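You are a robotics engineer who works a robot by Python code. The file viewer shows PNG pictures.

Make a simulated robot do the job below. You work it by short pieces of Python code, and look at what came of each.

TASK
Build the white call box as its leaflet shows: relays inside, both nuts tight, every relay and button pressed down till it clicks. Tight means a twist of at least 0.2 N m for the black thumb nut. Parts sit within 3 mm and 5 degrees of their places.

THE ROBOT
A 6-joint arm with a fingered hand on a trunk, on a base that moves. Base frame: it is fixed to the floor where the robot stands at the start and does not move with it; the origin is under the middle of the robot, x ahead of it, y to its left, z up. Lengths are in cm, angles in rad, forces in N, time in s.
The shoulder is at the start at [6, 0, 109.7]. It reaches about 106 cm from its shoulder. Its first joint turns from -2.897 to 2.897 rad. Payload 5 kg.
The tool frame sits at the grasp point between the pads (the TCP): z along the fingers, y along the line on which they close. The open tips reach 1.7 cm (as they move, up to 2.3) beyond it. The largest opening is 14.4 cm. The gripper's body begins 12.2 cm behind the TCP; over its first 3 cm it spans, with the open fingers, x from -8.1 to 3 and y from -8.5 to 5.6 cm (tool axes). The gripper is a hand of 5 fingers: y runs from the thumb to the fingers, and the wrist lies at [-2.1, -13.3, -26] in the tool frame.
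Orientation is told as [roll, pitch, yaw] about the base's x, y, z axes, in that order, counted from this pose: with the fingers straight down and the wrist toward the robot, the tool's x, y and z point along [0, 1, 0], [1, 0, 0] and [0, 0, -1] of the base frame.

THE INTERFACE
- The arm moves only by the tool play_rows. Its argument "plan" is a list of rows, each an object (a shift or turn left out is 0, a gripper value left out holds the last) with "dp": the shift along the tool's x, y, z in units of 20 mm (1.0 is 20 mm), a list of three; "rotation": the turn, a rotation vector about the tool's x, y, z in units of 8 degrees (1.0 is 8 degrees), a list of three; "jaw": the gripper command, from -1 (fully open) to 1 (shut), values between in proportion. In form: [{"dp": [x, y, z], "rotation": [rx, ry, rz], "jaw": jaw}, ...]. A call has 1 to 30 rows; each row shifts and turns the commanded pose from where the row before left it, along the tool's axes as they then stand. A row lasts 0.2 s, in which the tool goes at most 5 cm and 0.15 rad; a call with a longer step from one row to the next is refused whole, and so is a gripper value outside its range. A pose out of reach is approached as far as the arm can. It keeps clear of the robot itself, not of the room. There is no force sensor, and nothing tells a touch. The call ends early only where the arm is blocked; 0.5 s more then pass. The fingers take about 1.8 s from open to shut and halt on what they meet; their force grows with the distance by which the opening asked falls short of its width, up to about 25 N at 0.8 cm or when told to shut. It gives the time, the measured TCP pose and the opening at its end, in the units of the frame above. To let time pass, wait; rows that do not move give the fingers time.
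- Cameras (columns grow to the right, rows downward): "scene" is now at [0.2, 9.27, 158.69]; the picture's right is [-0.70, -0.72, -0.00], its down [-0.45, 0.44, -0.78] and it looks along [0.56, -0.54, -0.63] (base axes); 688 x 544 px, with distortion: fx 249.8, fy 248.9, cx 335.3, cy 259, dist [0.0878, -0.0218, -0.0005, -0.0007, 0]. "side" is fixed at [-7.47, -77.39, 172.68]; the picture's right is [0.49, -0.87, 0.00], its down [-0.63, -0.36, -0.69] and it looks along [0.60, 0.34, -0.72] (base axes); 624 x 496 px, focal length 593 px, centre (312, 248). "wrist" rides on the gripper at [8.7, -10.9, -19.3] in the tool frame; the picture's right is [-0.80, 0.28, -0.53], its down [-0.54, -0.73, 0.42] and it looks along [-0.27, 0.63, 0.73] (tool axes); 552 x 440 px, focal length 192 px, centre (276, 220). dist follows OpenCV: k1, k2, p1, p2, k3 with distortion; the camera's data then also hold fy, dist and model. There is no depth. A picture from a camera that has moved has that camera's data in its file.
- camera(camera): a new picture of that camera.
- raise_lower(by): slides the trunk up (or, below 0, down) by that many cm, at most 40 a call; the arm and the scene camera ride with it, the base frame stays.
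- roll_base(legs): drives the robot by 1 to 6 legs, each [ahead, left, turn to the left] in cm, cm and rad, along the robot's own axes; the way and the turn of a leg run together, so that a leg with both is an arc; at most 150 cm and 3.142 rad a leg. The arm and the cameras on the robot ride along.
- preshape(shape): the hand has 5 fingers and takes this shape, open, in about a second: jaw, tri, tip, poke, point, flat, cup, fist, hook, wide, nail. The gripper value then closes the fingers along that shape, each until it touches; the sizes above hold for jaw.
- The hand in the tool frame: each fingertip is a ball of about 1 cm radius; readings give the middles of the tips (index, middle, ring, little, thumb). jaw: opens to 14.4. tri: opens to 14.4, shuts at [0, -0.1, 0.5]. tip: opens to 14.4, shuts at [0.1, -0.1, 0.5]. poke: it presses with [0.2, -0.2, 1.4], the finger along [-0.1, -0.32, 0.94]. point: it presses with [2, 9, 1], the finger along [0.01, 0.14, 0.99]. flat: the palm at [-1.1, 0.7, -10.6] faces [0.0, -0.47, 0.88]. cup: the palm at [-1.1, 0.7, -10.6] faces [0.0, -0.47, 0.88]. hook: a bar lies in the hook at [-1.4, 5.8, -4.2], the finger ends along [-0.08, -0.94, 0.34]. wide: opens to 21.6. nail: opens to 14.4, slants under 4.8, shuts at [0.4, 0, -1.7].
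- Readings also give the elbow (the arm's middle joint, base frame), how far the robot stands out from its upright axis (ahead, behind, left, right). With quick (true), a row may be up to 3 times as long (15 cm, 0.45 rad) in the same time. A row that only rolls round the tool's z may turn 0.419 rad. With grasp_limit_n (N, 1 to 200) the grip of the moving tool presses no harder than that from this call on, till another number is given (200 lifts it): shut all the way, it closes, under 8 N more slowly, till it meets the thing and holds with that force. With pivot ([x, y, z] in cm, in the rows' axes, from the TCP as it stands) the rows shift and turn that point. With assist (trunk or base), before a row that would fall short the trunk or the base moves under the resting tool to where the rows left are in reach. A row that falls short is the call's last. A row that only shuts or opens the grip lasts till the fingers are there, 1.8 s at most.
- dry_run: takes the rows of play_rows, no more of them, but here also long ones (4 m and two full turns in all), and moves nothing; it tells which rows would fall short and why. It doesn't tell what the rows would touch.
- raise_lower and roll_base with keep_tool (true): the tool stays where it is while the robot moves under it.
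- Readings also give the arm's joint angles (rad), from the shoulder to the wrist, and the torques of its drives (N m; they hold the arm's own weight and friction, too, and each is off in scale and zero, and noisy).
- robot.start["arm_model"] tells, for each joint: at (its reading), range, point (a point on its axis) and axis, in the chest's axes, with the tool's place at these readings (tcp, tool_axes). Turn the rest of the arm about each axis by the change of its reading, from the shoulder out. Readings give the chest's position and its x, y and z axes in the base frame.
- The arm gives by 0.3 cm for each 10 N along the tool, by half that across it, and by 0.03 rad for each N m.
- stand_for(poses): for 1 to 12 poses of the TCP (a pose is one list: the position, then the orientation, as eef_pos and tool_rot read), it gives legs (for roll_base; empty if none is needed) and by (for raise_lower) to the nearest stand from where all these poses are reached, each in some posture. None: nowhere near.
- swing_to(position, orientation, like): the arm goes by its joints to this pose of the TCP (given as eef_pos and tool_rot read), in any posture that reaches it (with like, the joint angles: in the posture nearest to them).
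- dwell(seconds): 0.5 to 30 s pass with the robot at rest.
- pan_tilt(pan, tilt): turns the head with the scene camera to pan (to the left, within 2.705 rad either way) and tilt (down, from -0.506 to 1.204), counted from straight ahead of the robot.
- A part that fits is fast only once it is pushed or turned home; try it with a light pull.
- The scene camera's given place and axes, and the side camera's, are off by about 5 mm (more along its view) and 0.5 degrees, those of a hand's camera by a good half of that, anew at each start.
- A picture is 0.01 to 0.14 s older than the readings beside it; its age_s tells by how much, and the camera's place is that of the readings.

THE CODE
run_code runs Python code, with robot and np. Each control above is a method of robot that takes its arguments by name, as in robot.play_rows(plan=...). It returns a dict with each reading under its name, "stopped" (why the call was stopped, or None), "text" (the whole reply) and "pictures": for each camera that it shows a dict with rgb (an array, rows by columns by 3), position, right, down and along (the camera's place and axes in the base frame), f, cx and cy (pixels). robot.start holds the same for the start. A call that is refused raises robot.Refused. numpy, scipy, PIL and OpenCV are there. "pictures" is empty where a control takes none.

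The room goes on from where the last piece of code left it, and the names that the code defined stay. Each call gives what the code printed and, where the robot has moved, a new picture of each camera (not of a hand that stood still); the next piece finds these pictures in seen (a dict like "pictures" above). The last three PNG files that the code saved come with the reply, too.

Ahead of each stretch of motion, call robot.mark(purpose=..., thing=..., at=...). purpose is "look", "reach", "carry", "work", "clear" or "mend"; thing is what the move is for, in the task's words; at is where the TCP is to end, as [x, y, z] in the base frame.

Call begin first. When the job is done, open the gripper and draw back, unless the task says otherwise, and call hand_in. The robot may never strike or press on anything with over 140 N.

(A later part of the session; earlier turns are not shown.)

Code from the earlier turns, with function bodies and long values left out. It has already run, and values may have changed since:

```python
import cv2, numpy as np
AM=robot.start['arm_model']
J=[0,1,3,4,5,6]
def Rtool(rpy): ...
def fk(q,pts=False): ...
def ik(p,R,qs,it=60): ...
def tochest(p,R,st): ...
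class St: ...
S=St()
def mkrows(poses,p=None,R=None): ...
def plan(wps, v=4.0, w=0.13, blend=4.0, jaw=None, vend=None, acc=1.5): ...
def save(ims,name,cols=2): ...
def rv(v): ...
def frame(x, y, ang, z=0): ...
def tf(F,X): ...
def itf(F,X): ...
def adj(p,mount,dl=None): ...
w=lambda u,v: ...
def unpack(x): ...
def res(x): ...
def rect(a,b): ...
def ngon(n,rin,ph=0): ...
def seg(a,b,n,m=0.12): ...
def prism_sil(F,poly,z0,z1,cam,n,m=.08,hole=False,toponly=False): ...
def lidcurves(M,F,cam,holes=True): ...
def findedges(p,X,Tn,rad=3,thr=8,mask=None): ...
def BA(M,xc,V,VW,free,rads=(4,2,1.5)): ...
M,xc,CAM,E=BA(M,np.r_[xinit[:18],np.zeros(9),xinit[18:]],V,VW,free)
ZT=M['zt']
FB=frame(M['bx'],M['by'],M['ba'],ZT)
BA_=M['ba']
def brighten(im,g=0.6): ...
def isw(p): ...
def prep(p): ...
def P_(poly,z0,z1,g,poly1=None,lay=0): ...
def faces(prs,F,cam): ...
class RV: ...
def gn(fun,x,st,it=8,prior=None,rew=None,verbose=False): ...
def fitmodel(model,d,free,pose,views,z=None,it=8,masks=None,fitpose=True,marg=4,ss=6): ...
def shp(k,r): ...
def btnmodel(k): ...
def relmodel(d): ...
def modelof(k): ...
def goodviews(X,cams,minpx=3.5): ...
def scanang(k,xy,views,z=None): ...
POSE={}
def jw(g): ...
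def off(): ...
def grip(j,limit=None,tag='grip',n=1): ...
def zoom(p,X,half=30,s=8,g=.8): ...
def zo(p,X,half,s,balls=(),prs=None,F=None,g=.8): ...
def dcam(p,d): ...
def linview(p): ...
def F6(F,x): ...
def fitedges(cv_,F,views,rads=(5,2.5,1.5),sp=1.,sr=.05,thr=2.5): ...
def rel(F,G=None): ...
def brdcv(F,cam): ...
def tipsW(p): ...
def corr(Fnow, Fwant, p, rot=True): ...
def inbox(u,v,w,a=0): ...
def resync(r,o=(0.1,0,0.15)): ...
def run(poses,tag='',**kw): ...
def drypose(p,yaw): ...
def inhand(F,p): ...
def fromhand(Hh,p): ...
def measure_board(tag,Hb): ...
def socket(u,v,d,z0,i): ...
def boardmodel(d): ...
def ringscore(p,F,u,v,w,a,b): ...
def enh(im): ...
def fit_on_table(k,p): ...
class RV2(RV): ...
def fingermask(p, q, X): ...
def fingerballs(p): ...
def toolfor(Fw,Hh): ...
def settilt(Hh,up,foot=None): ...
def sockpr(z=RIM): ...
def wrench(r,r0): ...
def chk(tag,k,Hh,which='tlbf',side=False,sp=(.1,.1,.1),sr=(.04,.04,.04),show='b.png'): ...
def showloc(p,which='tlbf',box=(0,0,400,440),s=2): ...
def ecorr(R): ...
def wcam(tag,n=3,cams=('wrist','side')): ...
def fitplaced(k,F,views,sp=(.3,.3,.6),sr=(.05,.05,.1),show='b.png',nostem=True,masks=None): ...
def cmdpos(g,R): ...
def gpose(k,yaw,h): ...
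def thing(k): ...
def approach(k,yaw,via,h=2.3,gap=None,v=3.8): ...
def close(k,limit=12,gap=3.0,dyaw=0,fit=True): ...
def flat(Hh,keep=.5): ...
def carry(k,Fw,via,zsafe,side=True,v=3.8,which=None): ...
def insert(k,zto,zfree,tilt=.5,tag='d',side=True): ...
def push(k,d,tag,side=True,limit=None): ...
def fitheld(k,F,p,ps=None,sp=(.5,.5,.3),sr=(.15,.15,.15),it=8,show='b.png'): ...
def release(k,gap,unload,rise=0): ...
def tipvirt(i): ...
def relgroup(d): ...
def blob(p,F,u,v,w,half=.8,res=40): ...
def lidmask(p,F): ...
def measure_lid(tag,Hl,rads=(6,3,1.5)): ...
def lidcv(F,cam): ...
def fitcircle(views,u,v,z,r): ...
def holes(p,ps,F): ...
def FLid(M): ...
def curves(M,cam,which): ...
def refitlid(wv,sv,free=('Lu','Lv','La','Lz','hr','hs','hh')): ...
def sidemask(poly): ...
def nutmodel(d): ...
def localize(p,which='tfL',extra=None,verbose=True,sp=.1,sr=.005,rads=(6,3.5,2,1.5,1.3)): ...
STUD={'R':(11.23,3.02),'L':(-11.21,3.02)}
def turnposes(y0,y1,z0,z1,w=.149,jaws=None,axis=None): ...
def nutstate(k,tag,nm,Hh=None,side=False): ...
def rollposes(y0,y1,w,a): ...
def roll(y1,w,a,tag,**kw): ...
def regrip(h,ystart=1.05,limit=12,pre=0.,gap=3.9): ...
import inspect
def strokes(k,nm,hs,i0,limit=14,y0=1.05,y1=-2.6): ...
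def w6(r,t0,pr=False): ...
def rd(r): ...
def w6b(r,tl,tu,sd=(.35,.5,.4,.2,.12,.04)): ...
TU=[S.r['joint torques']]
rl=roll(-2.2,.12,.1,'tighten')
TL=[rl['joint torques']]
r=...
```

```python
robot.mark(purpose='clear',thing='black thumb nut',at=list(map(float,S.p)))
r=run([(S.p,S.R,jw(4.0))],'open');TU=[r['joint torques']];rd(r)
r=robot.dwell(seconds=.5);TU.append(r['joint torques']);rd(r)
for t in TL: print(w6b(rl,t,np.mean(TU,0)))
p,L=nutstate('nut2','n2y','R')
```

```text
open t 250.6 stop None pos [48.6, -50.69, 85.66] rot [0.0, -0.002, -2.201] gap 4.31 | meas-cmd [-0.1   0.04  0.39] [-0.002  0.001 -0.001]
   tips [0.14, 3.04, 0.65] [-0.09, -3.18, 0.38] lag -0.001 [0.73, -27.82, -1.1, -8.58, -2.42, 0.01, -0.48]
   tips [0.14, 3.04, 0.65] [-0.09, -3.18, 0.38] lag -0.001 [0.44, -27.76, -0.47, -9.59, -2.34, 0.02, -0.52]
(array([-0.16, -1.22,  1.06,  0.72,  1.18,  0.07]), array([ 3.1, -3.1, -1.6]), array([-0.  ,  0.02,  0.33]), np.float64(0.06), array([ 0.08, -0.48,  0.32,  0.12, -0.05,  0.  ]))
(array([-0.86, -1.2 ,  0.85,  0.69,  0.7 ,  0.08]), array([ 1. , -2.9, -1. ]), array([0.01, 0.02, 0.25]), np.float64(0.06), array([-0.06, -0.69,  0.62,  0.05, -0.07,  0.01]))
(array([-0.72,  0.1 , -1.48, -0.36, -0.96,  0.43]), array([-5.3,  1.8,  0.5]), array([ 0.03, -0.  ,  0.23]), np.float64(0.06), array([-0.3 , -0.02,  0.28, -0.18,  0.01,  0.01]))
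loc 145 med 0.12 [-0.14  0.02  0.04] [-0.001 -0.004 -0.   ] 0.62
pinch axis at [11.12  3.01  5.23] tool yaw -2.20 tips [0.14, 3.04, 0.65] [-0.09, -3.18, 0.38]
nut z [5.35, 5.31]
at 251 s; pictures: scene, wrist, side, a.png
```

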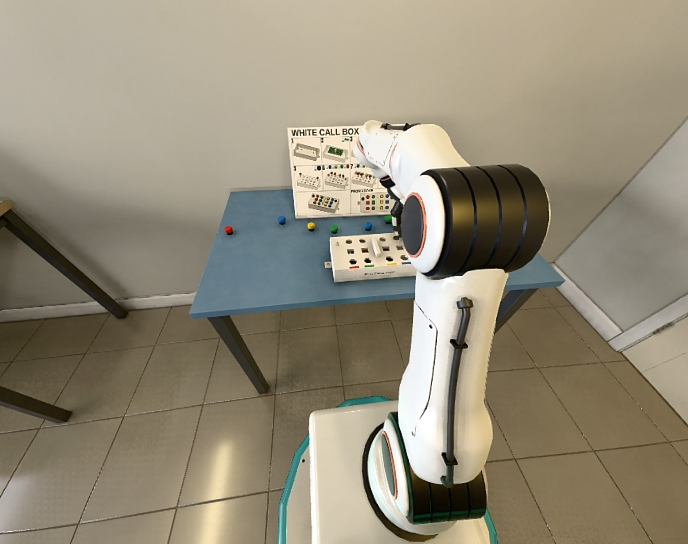

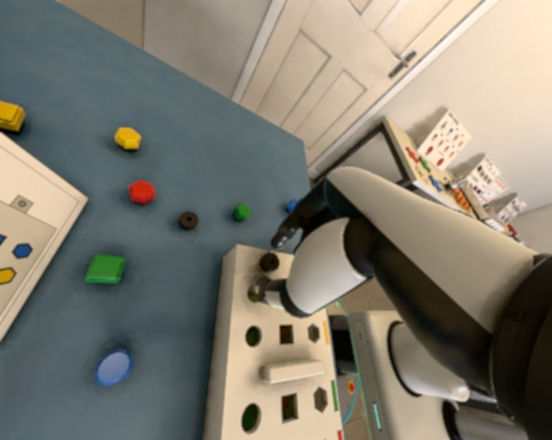

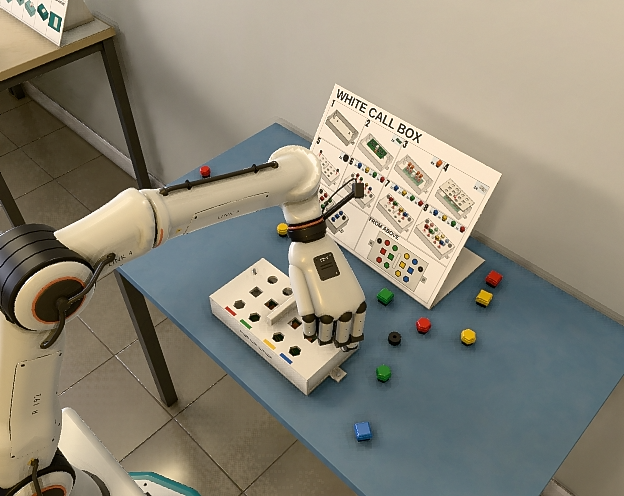

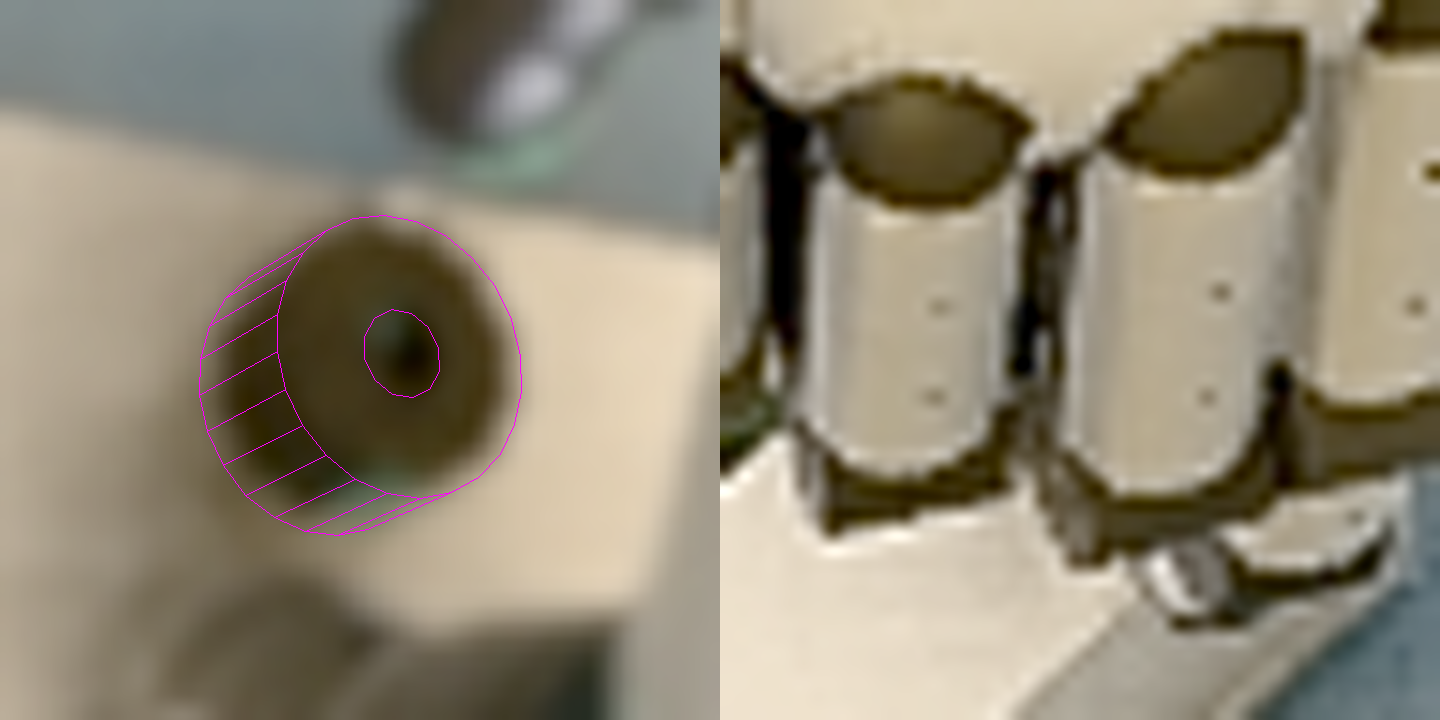

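```python
via=[(S.p+[0,0,3.6],None),(np.array([55.5,-57.8,88.6]),-0.6)]
L=approach('nut1',BA_,via,h=2.1,gap=4.0)
```

```text
to nut1 t 255.3 stop None pos [56.46, -58.88, 80.43] rot [0.0, 0.005, -0.259] gap 4.26 | meas-cmd [-0.2  -0.04  0.13] [ 0.001  0.005 -0.001]
loc 129 med 0.10 [ 0.07 -0.02  0.11] [ 0.001 -0.003  0.002] 0.66
nut1 pose [ 56.612 -58.85    0.245] was [ 56.98 -59.03   0.  ] in tool [-0.06 -0.03  2.37] dyaw 0.245 tool yaw -0.256
at 255 s; pictures: scene, wrist, side, a.png
```

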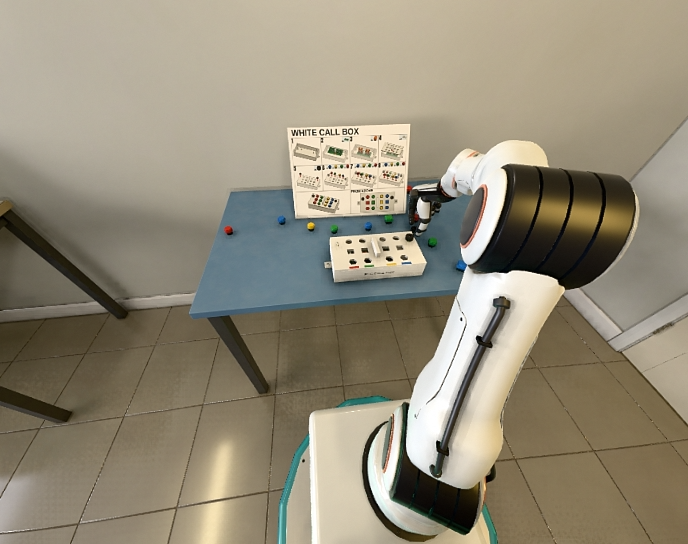

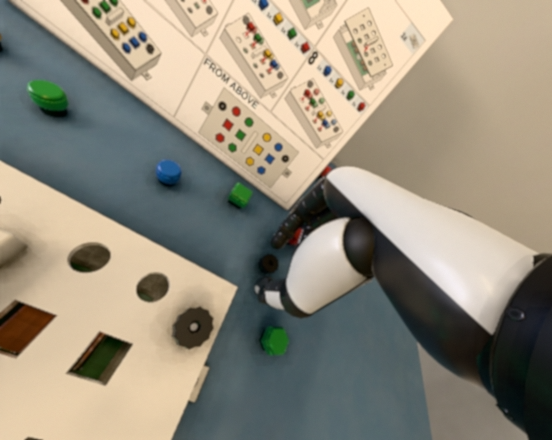

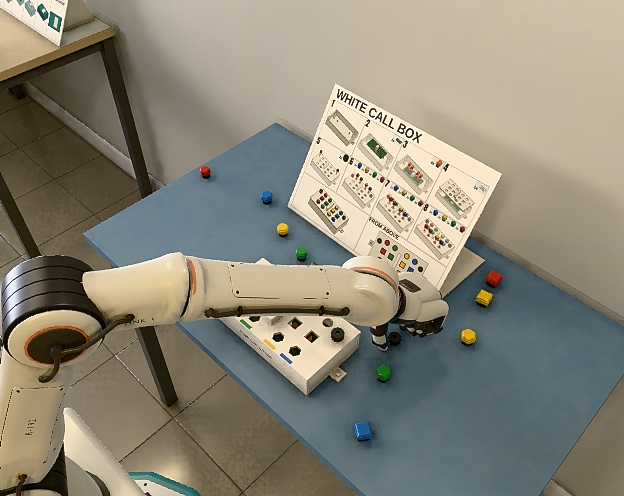

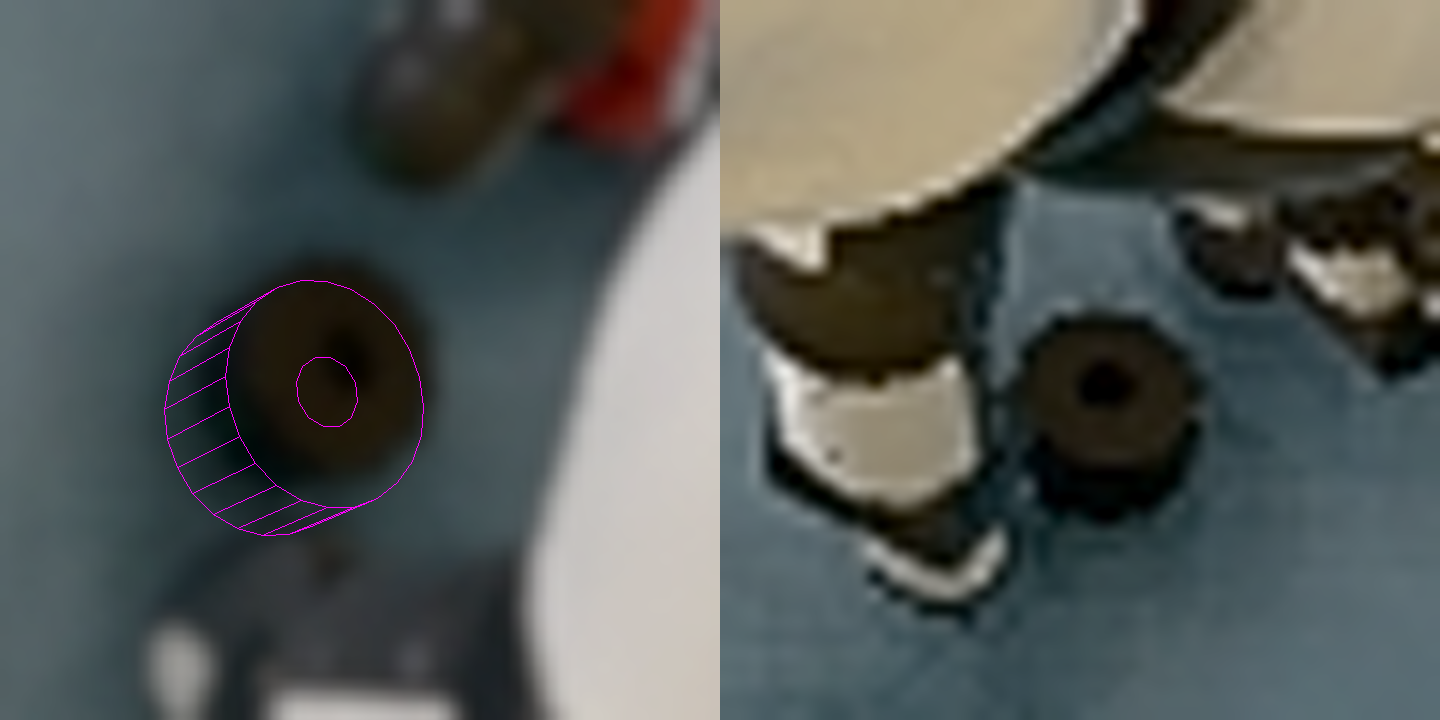

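```python
p=S.pa;t,R=p['tcp'];mo,d=modelof('nut1')
F=frame(*POSE['nut1'],ZT);print(R.T@(F[1]-t))
Xr=tf(FB,[*STUD['R'],6])[0]
save([zo(p,t,30,12,(),mo(d),F,g=.6),zo(CAM['nut1a_s'],F[1],24,15,(),mo(d),F,g=.6),zo(p,Xr,36,10,(),mo(d),inbox(*STUD['R'],5.12),g=.7),zo(CAM['nut1a_s'],Xr,24,15,(),mo(d),inbox(*STUD['R'],5.12),g=.7)],'a.png')
```

```text
[-0.141  0.374  2.369]
at 255 s; pictures: a.png
```

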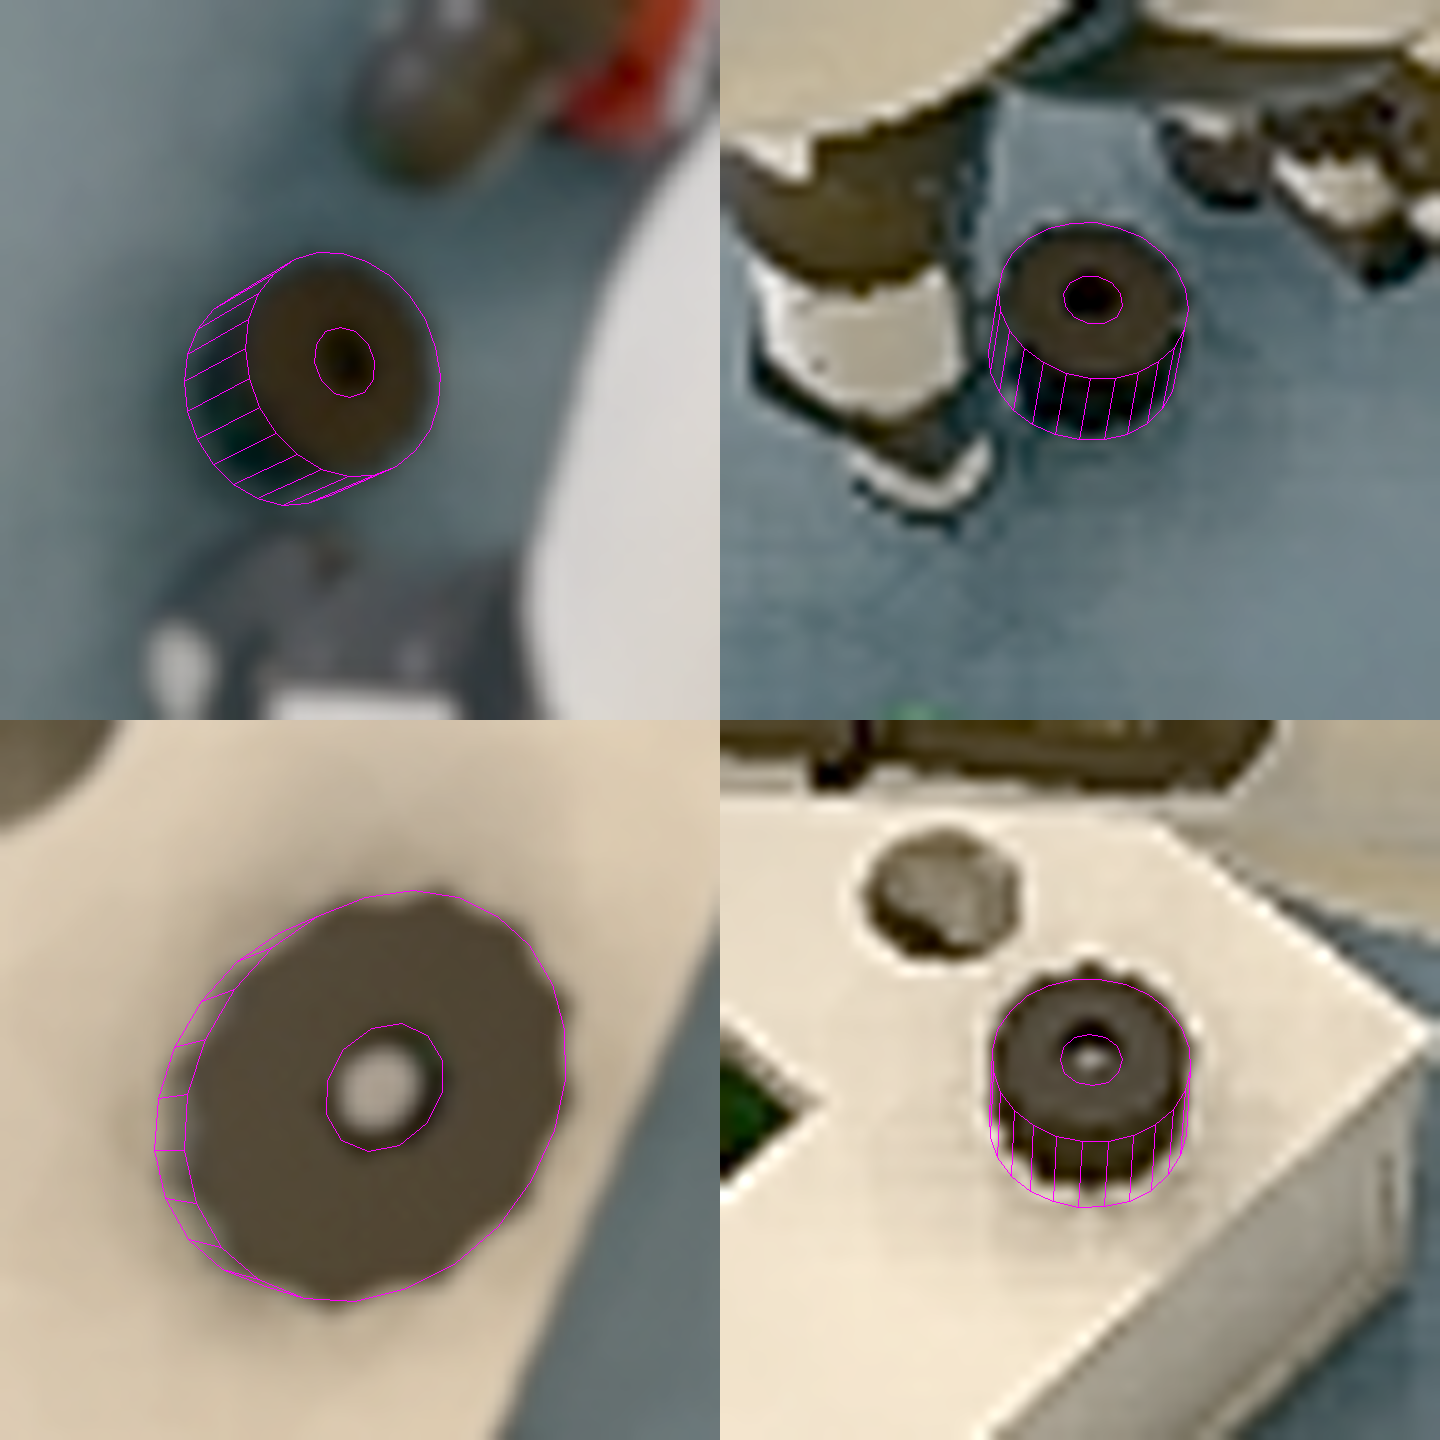

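```python
S.pose=np.array([*POSE['nut1'][:2],BA_]);t,R=S.pa['tcp'];S.L=R.T@(np.r_[S.pose[:2],ZT]-t);S.h=2.08
Hh=close('nut1',limit=12,gap=3.3)
print(S.H[1])
```

```text
close t 257.1 stop None pos [56.47, -58.97, 80.31] rot [-0.002, 0.005, -0.259] gap 1.91 | meas-cmd [-0.24 -0.02  0.3 ] [-0.001  0.005 -0.001]
[0.1, 1.81, 0.48] [0.01, -2.09, 0.39]
loc 127 med 0.12 [ 0.15 -0.01 -0.02] [ 0.001 -0.001  0.002] 0.68
nut1 held: foot in tool [0.04 0.4  2.09] up in tool [-0.013 -0.011 -1.   ] rms 0.0093 views 1
 foot z 0.0
[0.037 0.402 2.087]
at 257 s; pictures: scene, wrist, side, b.png
```

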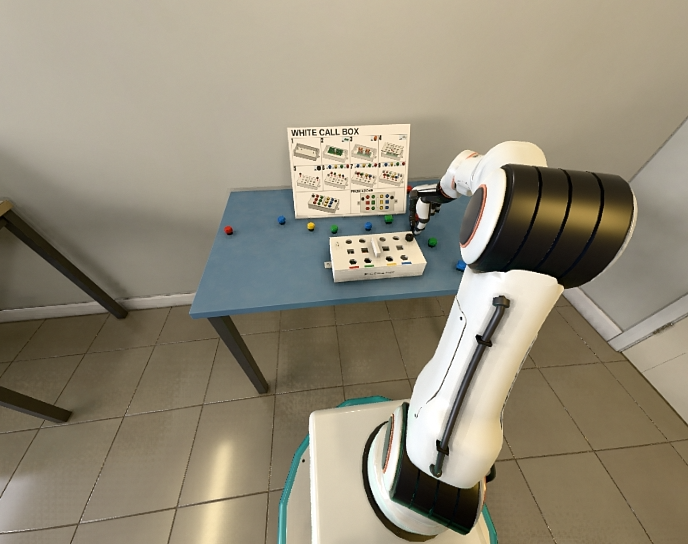

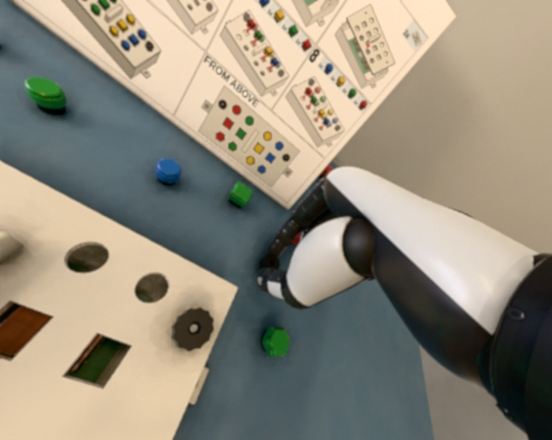

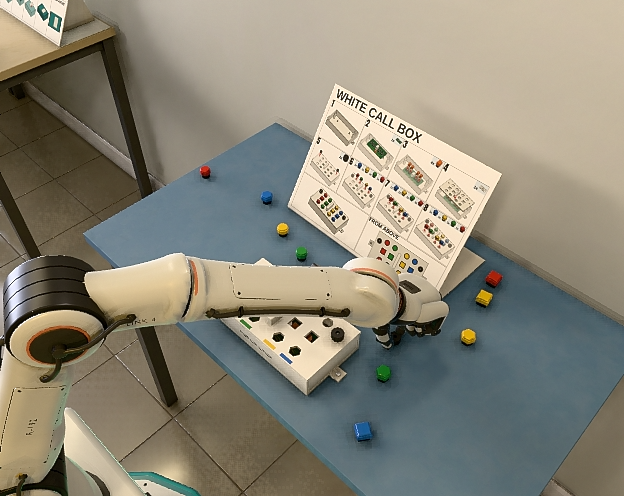

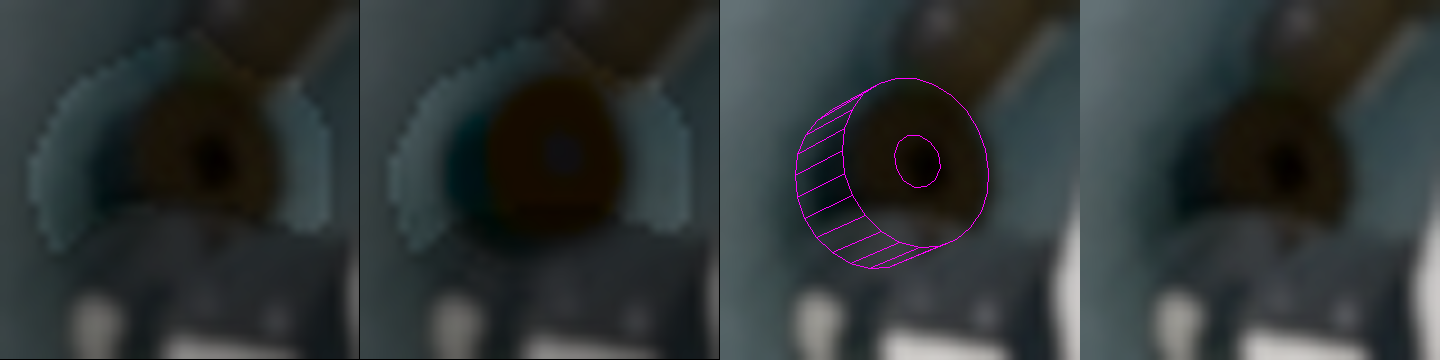

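```python
c=np.r_[tf(FB,[*STUD['L'],0])[0][:2],85.6];print(c)
for y in [1.2,1.4,1.6,1.8]:
    ps=plan([(c+[0,0,3],0.3),(c,y)],v=5,w=.148)
    print(y,len(ps),robot.dry_run(plan=mkrows(ps[:30]))['text'].split('\nfingertips')[0][:400])
for y in [-2.5,-2.8,-3.0]:
    ps=plan([(c+[0,0,3],-1.2),(c,y)],v=5,w=.148)
    print(y,len(ps),robot.dry_run(plan=mkrows(ps[:30]))['text'].split('\nfingertips')[0][:400])
```

```text
[ 54.754 -29.132  85.6  ]
1.2 17 every row is in reach
1.4 18 every row is in reach
1.6 19 every row is in reach
1.8 21 every row is in reach
-2.5 19 every row is in reach
-2.8 21 every row is in reach
-3.0 23 every row is in reach
at 257 s; pictures: scene, wrist, side
```

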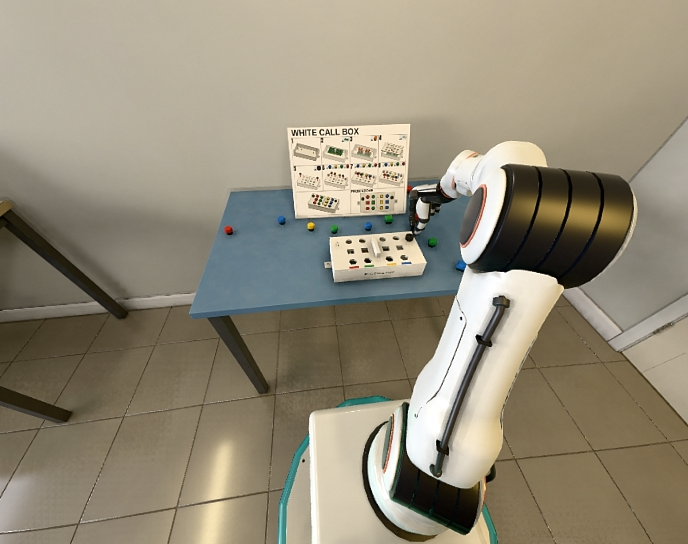

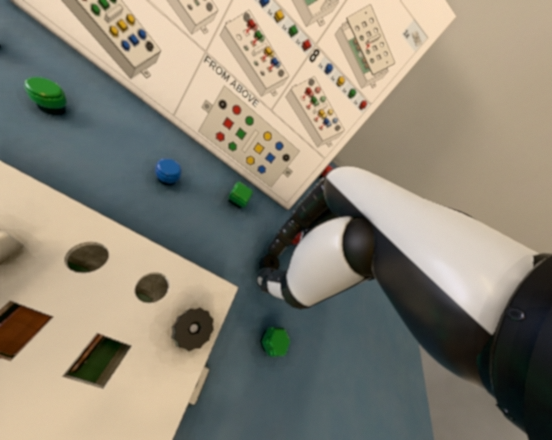

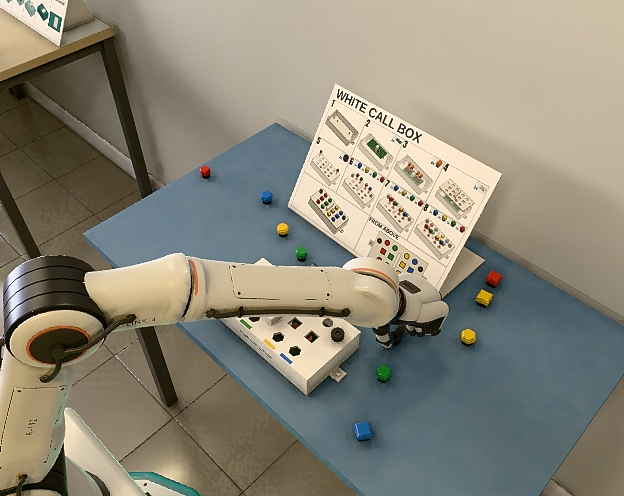

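```python
st=[*S.r['robot x, y, heading'],S.r['chest position'][2]]
st=[S.r['chest position'][0],S.r['chest position'][1],st[2],st[3]]
def qat(p,y,q): return ik(*tochest(p,Rtool([0,0,y]),st),q)
q0,ok=qat(c,BA_,S.r['joint angles'])
for ys in (np.arange(-.2,2.5,.3),np.arange(-.5,-3.6,-.3)):
    q=q0.copy()
    for y in ys:
        q,ok=qat(c,y,q);print('%.1f'%y,q[J].round(2),ok)
```

```text
-0.2 [-2.28 -0.52  2.43 -0.59 -0.51  2.77] True
0.1 [-2.18 -0.49  2.39 -0.18 -0.44  2.07] True
0.4 [-2.1  -0.42  2.32  0.01 -0.24  1.53] True
0.7 [-2.06 -0.32  2.21  0.02  0.    1.12] True
1.0 [-2.04 -0.21  2.08 -0.06  0.26  0.79] True
1.3 [-2.05 -0.1   1.94 -0.19  0.51  0.49] True
1.6 [-2.08  0.    1.79 -0.37  0.77  0.19] True
1.9 [-2.12  0.1   1.64 -0.59  1.03 -0.14] True
2.2 [-2.17  0.18  1.52 -0.86  1.28 -0.52] True
2.5 [-2.22  0.24  1.42 -1.19  1.54 -0.95] True
-0.5 [-2.37 -0.5   2.4  -1.01 -0.38  3.  ] False
-0.8 [-2.45 -0.44  2.32 -1.25 -0.14  3.  ] False
-1.1 [-2.49 -0.35  2.21 -1.39  0.12  3.  ] False
-1.4 [-2.51 -0.25  2.08 -1.48  0.39  3.  ] False
-1.7 [-2.5  -0.15  1.94 -1.54  0.65  3.  ] False
-2.0 [-2.48 -0.06  1.81 -1.6   0.91  3.  ] False
-2.3 [-2.44  0.02  1.7  -1.66  1.16  3.  ] False
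-2.6 [-2.4   0.09  1.6  -1.72  1.42  3.  ] False
-2.9 [-2.35  0.13  1.54 -1.79  1.66  3.  ] False
-3.2 [-2.32  0.16  1.5  -2.18  2.25  3.  ] False
-3.5 [-2.26  0.13  1.54 -2.09  2.32  3.  ] False
at 257 s; pictures: none, as the robot has not moved
```

```python
print(S.r['joint angles'],st,c); print(fk(np.array(S.r['joint angles']),True)[:2]); print(tochest(S.r['eef_pos'],S.R,st))
```

```text
[0.445, 0.312, 0.0, 1.696, 0.298, 0.682, -0.937] [-3.77, -21.92, -0.253, 87.82] [ 54.754 -29.132  85.6  ]
(array([-36.45 , -55.788,  -4.974]), array([[ 0.167,  0.985, -0.033],
       [ 0.499, -0.113, -0.859],
       [-0.85 ,  0.127, -0.511]]))
(array([ 67.596, -20.792,  -7.51 ]), array([[ 0.005,  1.   ,  0.   ],
       [ 1.   , -0.005,  0.   ],
       [ 0.   ,  0.   , -1.   ]]))
at 257 s; pictures: none, as the robot has not moved
```

```python
q0=np.array(AM['at'])
import dis,builtins,types
def gl(co):
    s={i.argval for i in dis.get_instructions(co) if i.opname=='LOAD_GLOBAL'}
    for k in co.co_consts:
        if isinstance(k,types.CodeType): s|=gl(k)
    return s
used={}
for k,v in list(globals().items()):
    if inspect.isfunction(v) and v.__globals__ is globals():
        for n in gl(v.__code__):
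            if n in globals() and not callable(globals()[n]): used.setdefault(n,[]).append(k)
print({n:v[:3] for n,v in used.items()})
qq0,ok=qat(c,BA_,S.r['joint angles'])
for ys in (np.arange(-.2,2.5,.3),np.arange(-.5,-3.6,-.3)):
    qq=qq0.copy()
    for y in ys:
        qq,ok=qat(c,y,qq);print('%.1f'%y,qq[J].round(2),ok)
```

```text
{'cv2': ['crop', 'ray', 'proj'], 'Image': ['crop', 'save'], 'np': ['Kd', 'Rc', 'ray'], 'R0': ['Rtool', 'rpy_of'], 'Tax': ['fk'], 'J': ['fk', 'ik', 'wrench'], 'q0': ['fk'], 'AM': ['fk'], 'AX': ['fk'], 'PT': ['fk', 'table', 'evalst'], 'RG': ['ik'], 'T': ['table', 'evalst'], 'need': ['evalst'], 'robot': ['snap', 'dry', 'wcam'], 'S': ['rec', 'mkrows', 'plan'], 'LOG': ['rec'], 'PICS': ['look', 'wcam'], 'C1': ['unpack', 'BA'], 'C0': ['unpack', 'BA'], 'S0': ['unpack', 'BA'], 'V': ['unpack'], 'names': ['res'], 'man': ['res'], 'ROW': ['curves'], 'FILLED': ['curves'], 'FB': ['curves', 'rel', 'inbox'], 'COL': ['curves'], 'HM': ['findedges', 'goodviews', 'localize'], 'ZT': ['fitmodel', 'scanang', 'gpose'], 'DBT': ['modelof'], 'DN': ['modelof', 'nutstate'], 'DR': ['modelof', 'relgroup'], 'MOUNT': ['wcam'], 'SM': ['wcam'], 'RT': ['wcam'], 'CAM': ['wcam', 'measure_board', 'chk'], 'CT': ['wcam'], 'M': ['localize', 'showloc', 'lidcv'], 'hole': ['measure_board'], 'HM2': ['measure_board', 'chk', 'close'], 'bm': ['measure_board'], 'm': ['measure_board'], 'PIN': ['gpose', 'close'], 'POSE': ['gpose', 'fit_on_table', 'approach'], 'SOCK': ['sockpr'], 'EM': ['ecorr', 'tipvirt'], 'RPSI': ['ecorr'], 'OFF': ['cmdpos'], 'WHICH': ['approach', 'close', 'carry'], 'HM3': ['approach'], 'HML': ['measure_lid'], 'NC': ['turnposes'], 'AXIS': ['turnposes', 'regrip'], 'STUD': ['nutstate'], 'st': ['qat'], 'types': ['gl'], 'dis': ['gl']}
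-0.2 [-0.12 -0.11  2.07 -0.24  0.63 -0.04] True
0.1 [-0.02 -0.08  2.04  0.18  0.69 -0.74] True
0.4 [ 0.05 -0.01  1.96  0.37  0.89 -1.29] True
0.7 [ 0.1   0.08  1.85  0.38  1.14 -1.69] True
1.0 [ 0.11  0.19  1.72  0.3   1.39 -2.02] True
1.3 [ 0.11  0.3   1.58  0.16  1.65 -2.33] True
1.6 [ 0.08  0.41  1.43 -0.01  1.9  -2.63] True
1.9 [ 0.04  0.51  1.28 -0.23  2.16 -2.96] True
2.2 [-0.02  0.59  1.16 -0.5   2.42 -3.  ] False
2.5 [-0.09  0.64  1.06 -0.82  2.68 -3.  ] False
-0.5 [-0.22 -0.1   2.06 -0.66  0.75  0.57] True
-0.8 [-0.31 -0.05  2.   -0.91  0.98  0.95] True
-1.1 [-0.37  0.04  1.91 -1.05  1.25  1.18] True
-1.4 [-0.4   0.14  1.78 -1.12  1.51  1.33] True
-1.7 [-0.4   0.25  1.64 -1.17  1.77  1.44] True
-2.0 [-0.38  0.36  1.5  -1.21  2.02  1.51] True
-2.3 [-0.35  0.46  1.35 -1.26  2.28  1.57] True
-2.6 [-0.3   0.55  1.21 -1.32  2.53  1.61] True
-2.9 [-0.24  0.63  1.1  -1.38  2.78  1.65] True
-3.2 [-0.48  2.06  0.03 -2.17  2.32 -3.  ] False
-3.5 [-0.8   2.06  0.03 -2.45  2.38 -3.  ] False
at 257 s; pictures: none, as the robot has not moved
```

```python
S.H=(Rtool([0,0,0]).T@frame(0,0,0)[0],np.array([-.06,.34,2.09]))
carry('nut1',inbox(*STUD['L'],7.2),[(np.array([57.2,-56.5,89.2]),None)],89.2)
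```

```text
carry t 261.0 stop None pos [54.35, -28.88, 87.8] rot [-0.003, 0.001, -0.257] gap 1.92 | meas-cmd [-0.05  0.05  0.31] [-0.003  0.002  0.001]
[0.1, 1.81, 0.48] [0.01, -2.09, 0.39]
loc 240 med 0.11 [ 0.08 -0.05  0.07] [ 0.001 -0.001  0.001] 0.59
nut1 held: foot in tool [-0.13  0.35  2.06] up in tool [ 0.036  0.007 -0.999] rms 0.0126 views 2
 old [-11.42   2.86   7.45] up [0.001 0.003] yaw 0.001 
 new [-11.35   2.86   7.47] up [-0.035  0.01 ] yaw 0.004
 error (u,v) [-0.14 -0.16]
at 261 s; pictures: scene, wrist, side, b.png
```

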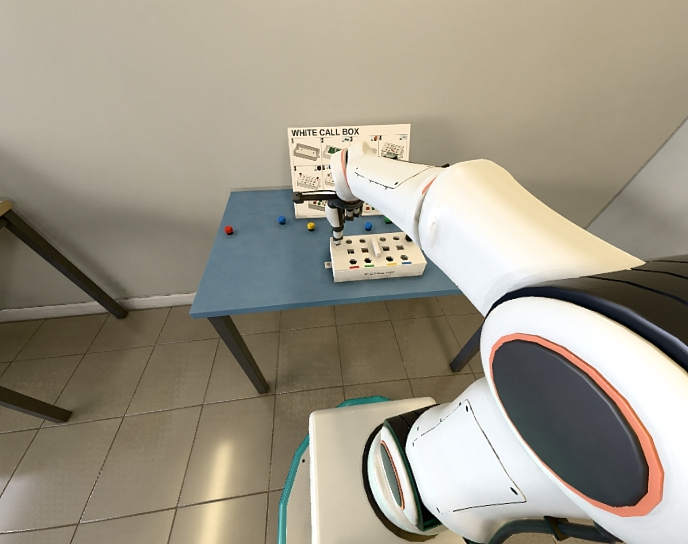

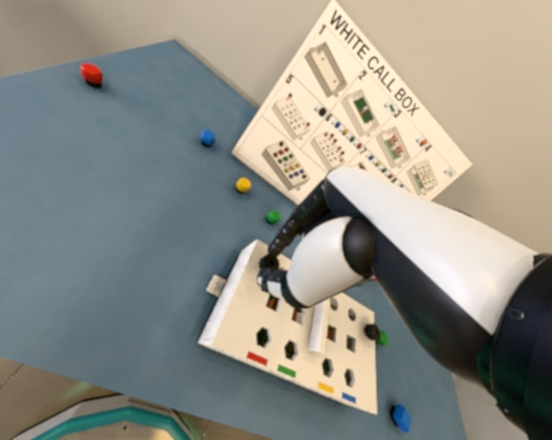

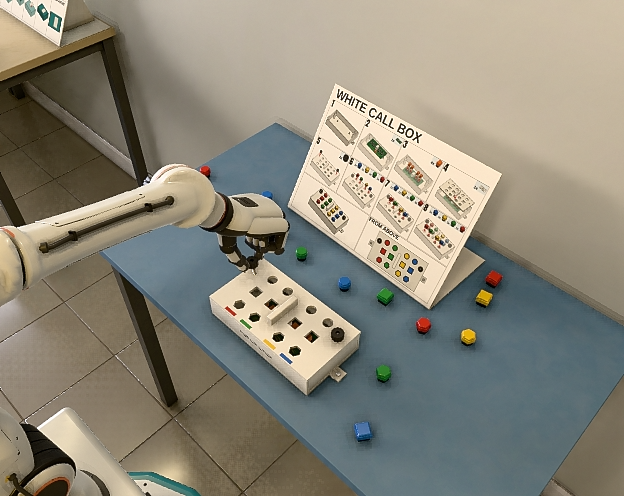

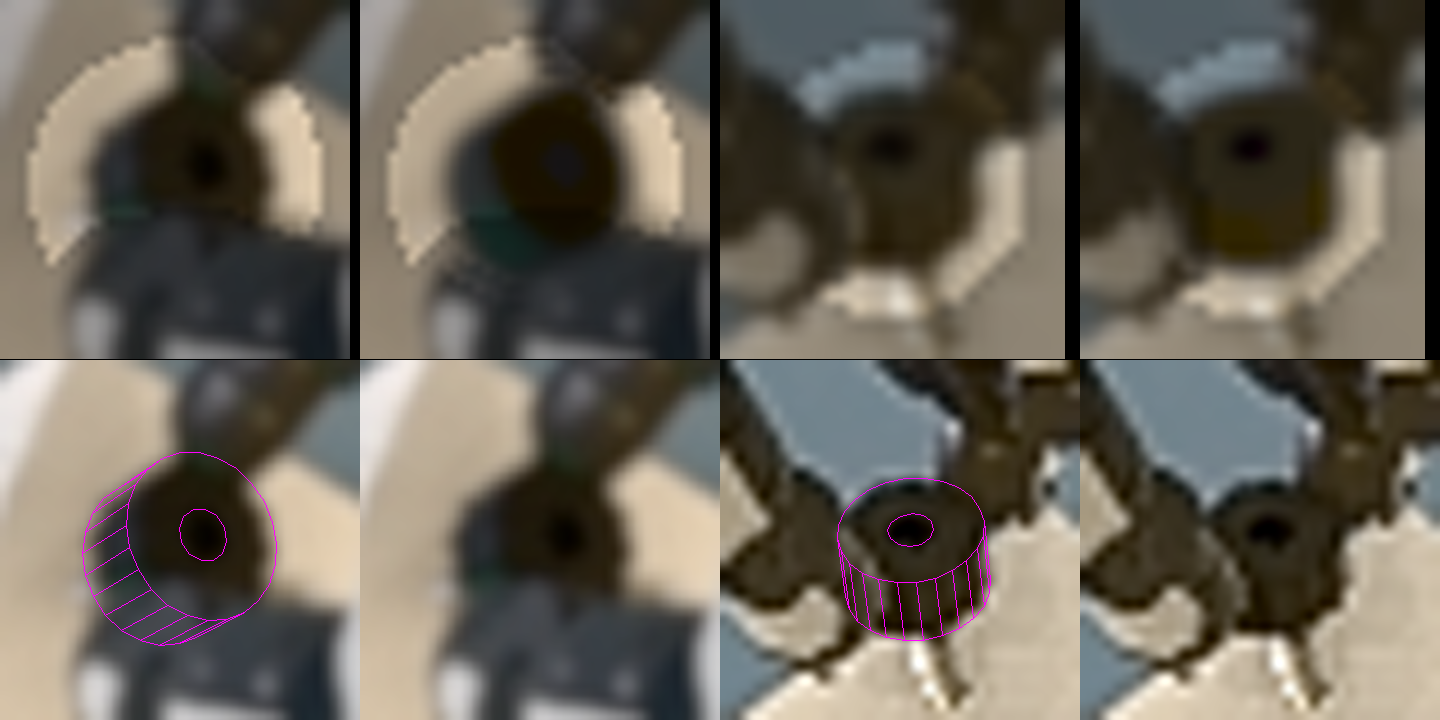

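```python
insert('nut1',6.2,7.0,tilt=.2)
```

```text
insert t 262.5 stop None pos [54.49, -29.11, 86.49] rot [0.006, -0.005, -0.257] gap 1.79 | meas-cmd [-0.02  0.    0.28] [-0.002 -0.003  0.001]
F [-0.2 -0.7  0.2] [0.1, 1.93, 0.6]
loc 235 med 0.13 [-0.09 -0.02  0.04] [ 0.002  0.    -0.001] 0.56
nut1 held: foot in tool [-0.09  0.41  2.07] up in tool [ 0.028  0.003 -1.   ] rms 0.0129 views 2
 old [-11.17   3.07   6.14] up [-0.028  0.002] yaw 0.003 
 new [-11.21   3.14   6.13] up [-0.02  -0.002] yaw -0.003
at 263 s; pictures: scene, wrist, side, b.png
```

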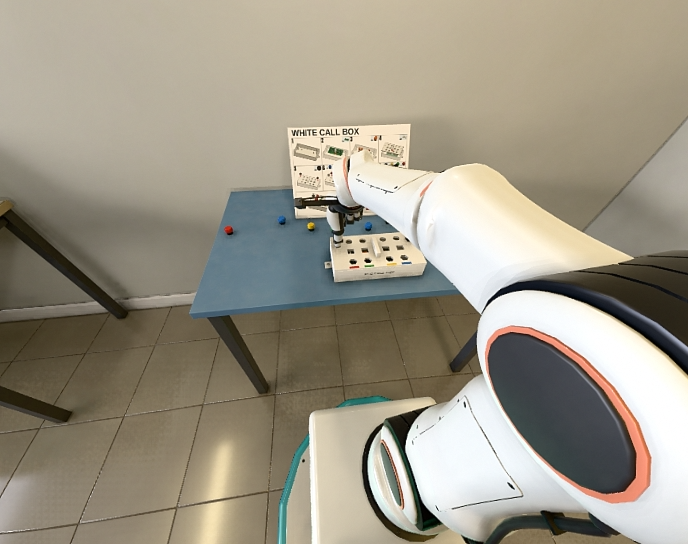

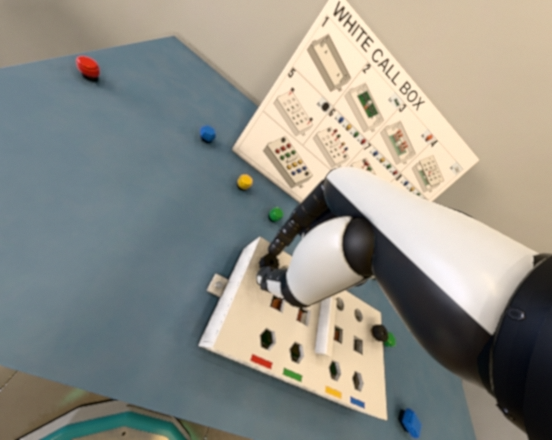

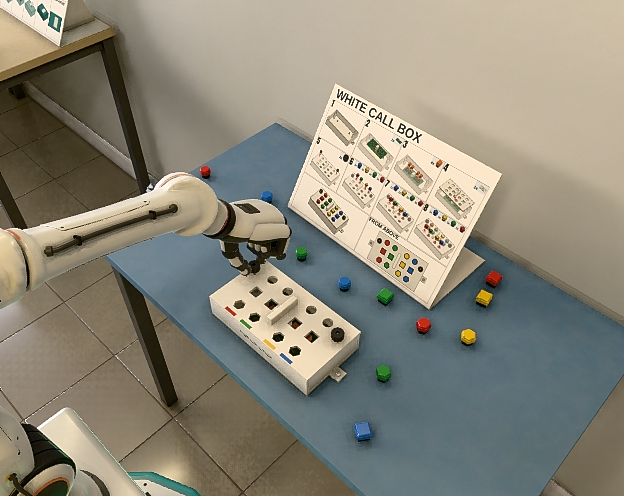

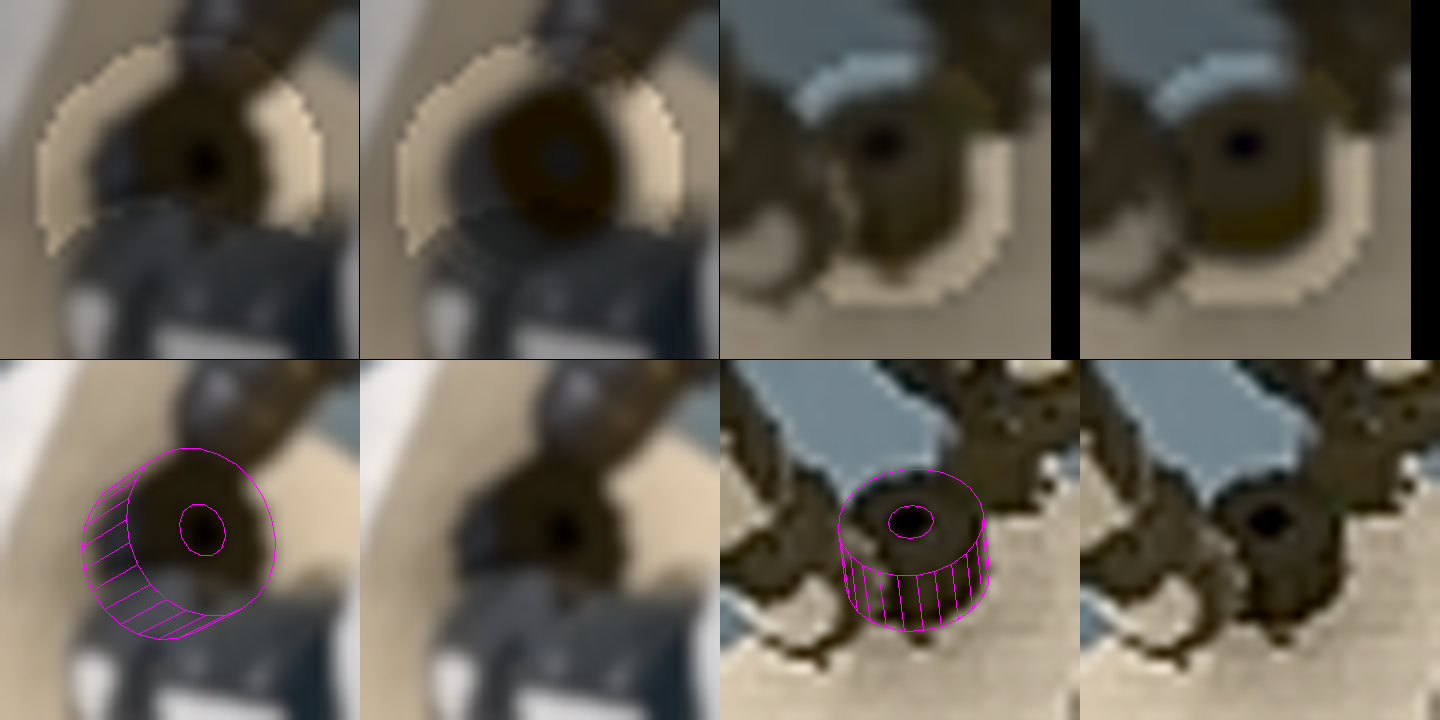

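```python
push('nut1',.58,'e')
```

```text
push t 263.4 stop None pos [54.42, -29.18, 85.95] rot [0.006, -0.006, -0.259] gap 2.04 | meas-cmd [-0.09 -0.07  0.32] [-0.002 -0.004 -0.001]
F [-1.  -1.2  1.8] [0.16, 1.78, 0.59] [-0.04, -2.19, 0.43]
loc 237 med 0.12 [-0.03 -0.11  0.04] [ 0.002 -0.001  0.   ] 0.55
nut1 held: foot in tool [-0.1   0.32  2.04] up in tool [ 0.033  0.014 -0.999] rms 0.0118 views 2
 old [-11.17   3.1    5.71] up [-0.028 -0.   ] yaw 0.003 
 new [-11.2    3.08   5.73] up [-0.025  0.007] yaw -0.013
at 263 s; pictures: scene, wrist, side, b.png
```

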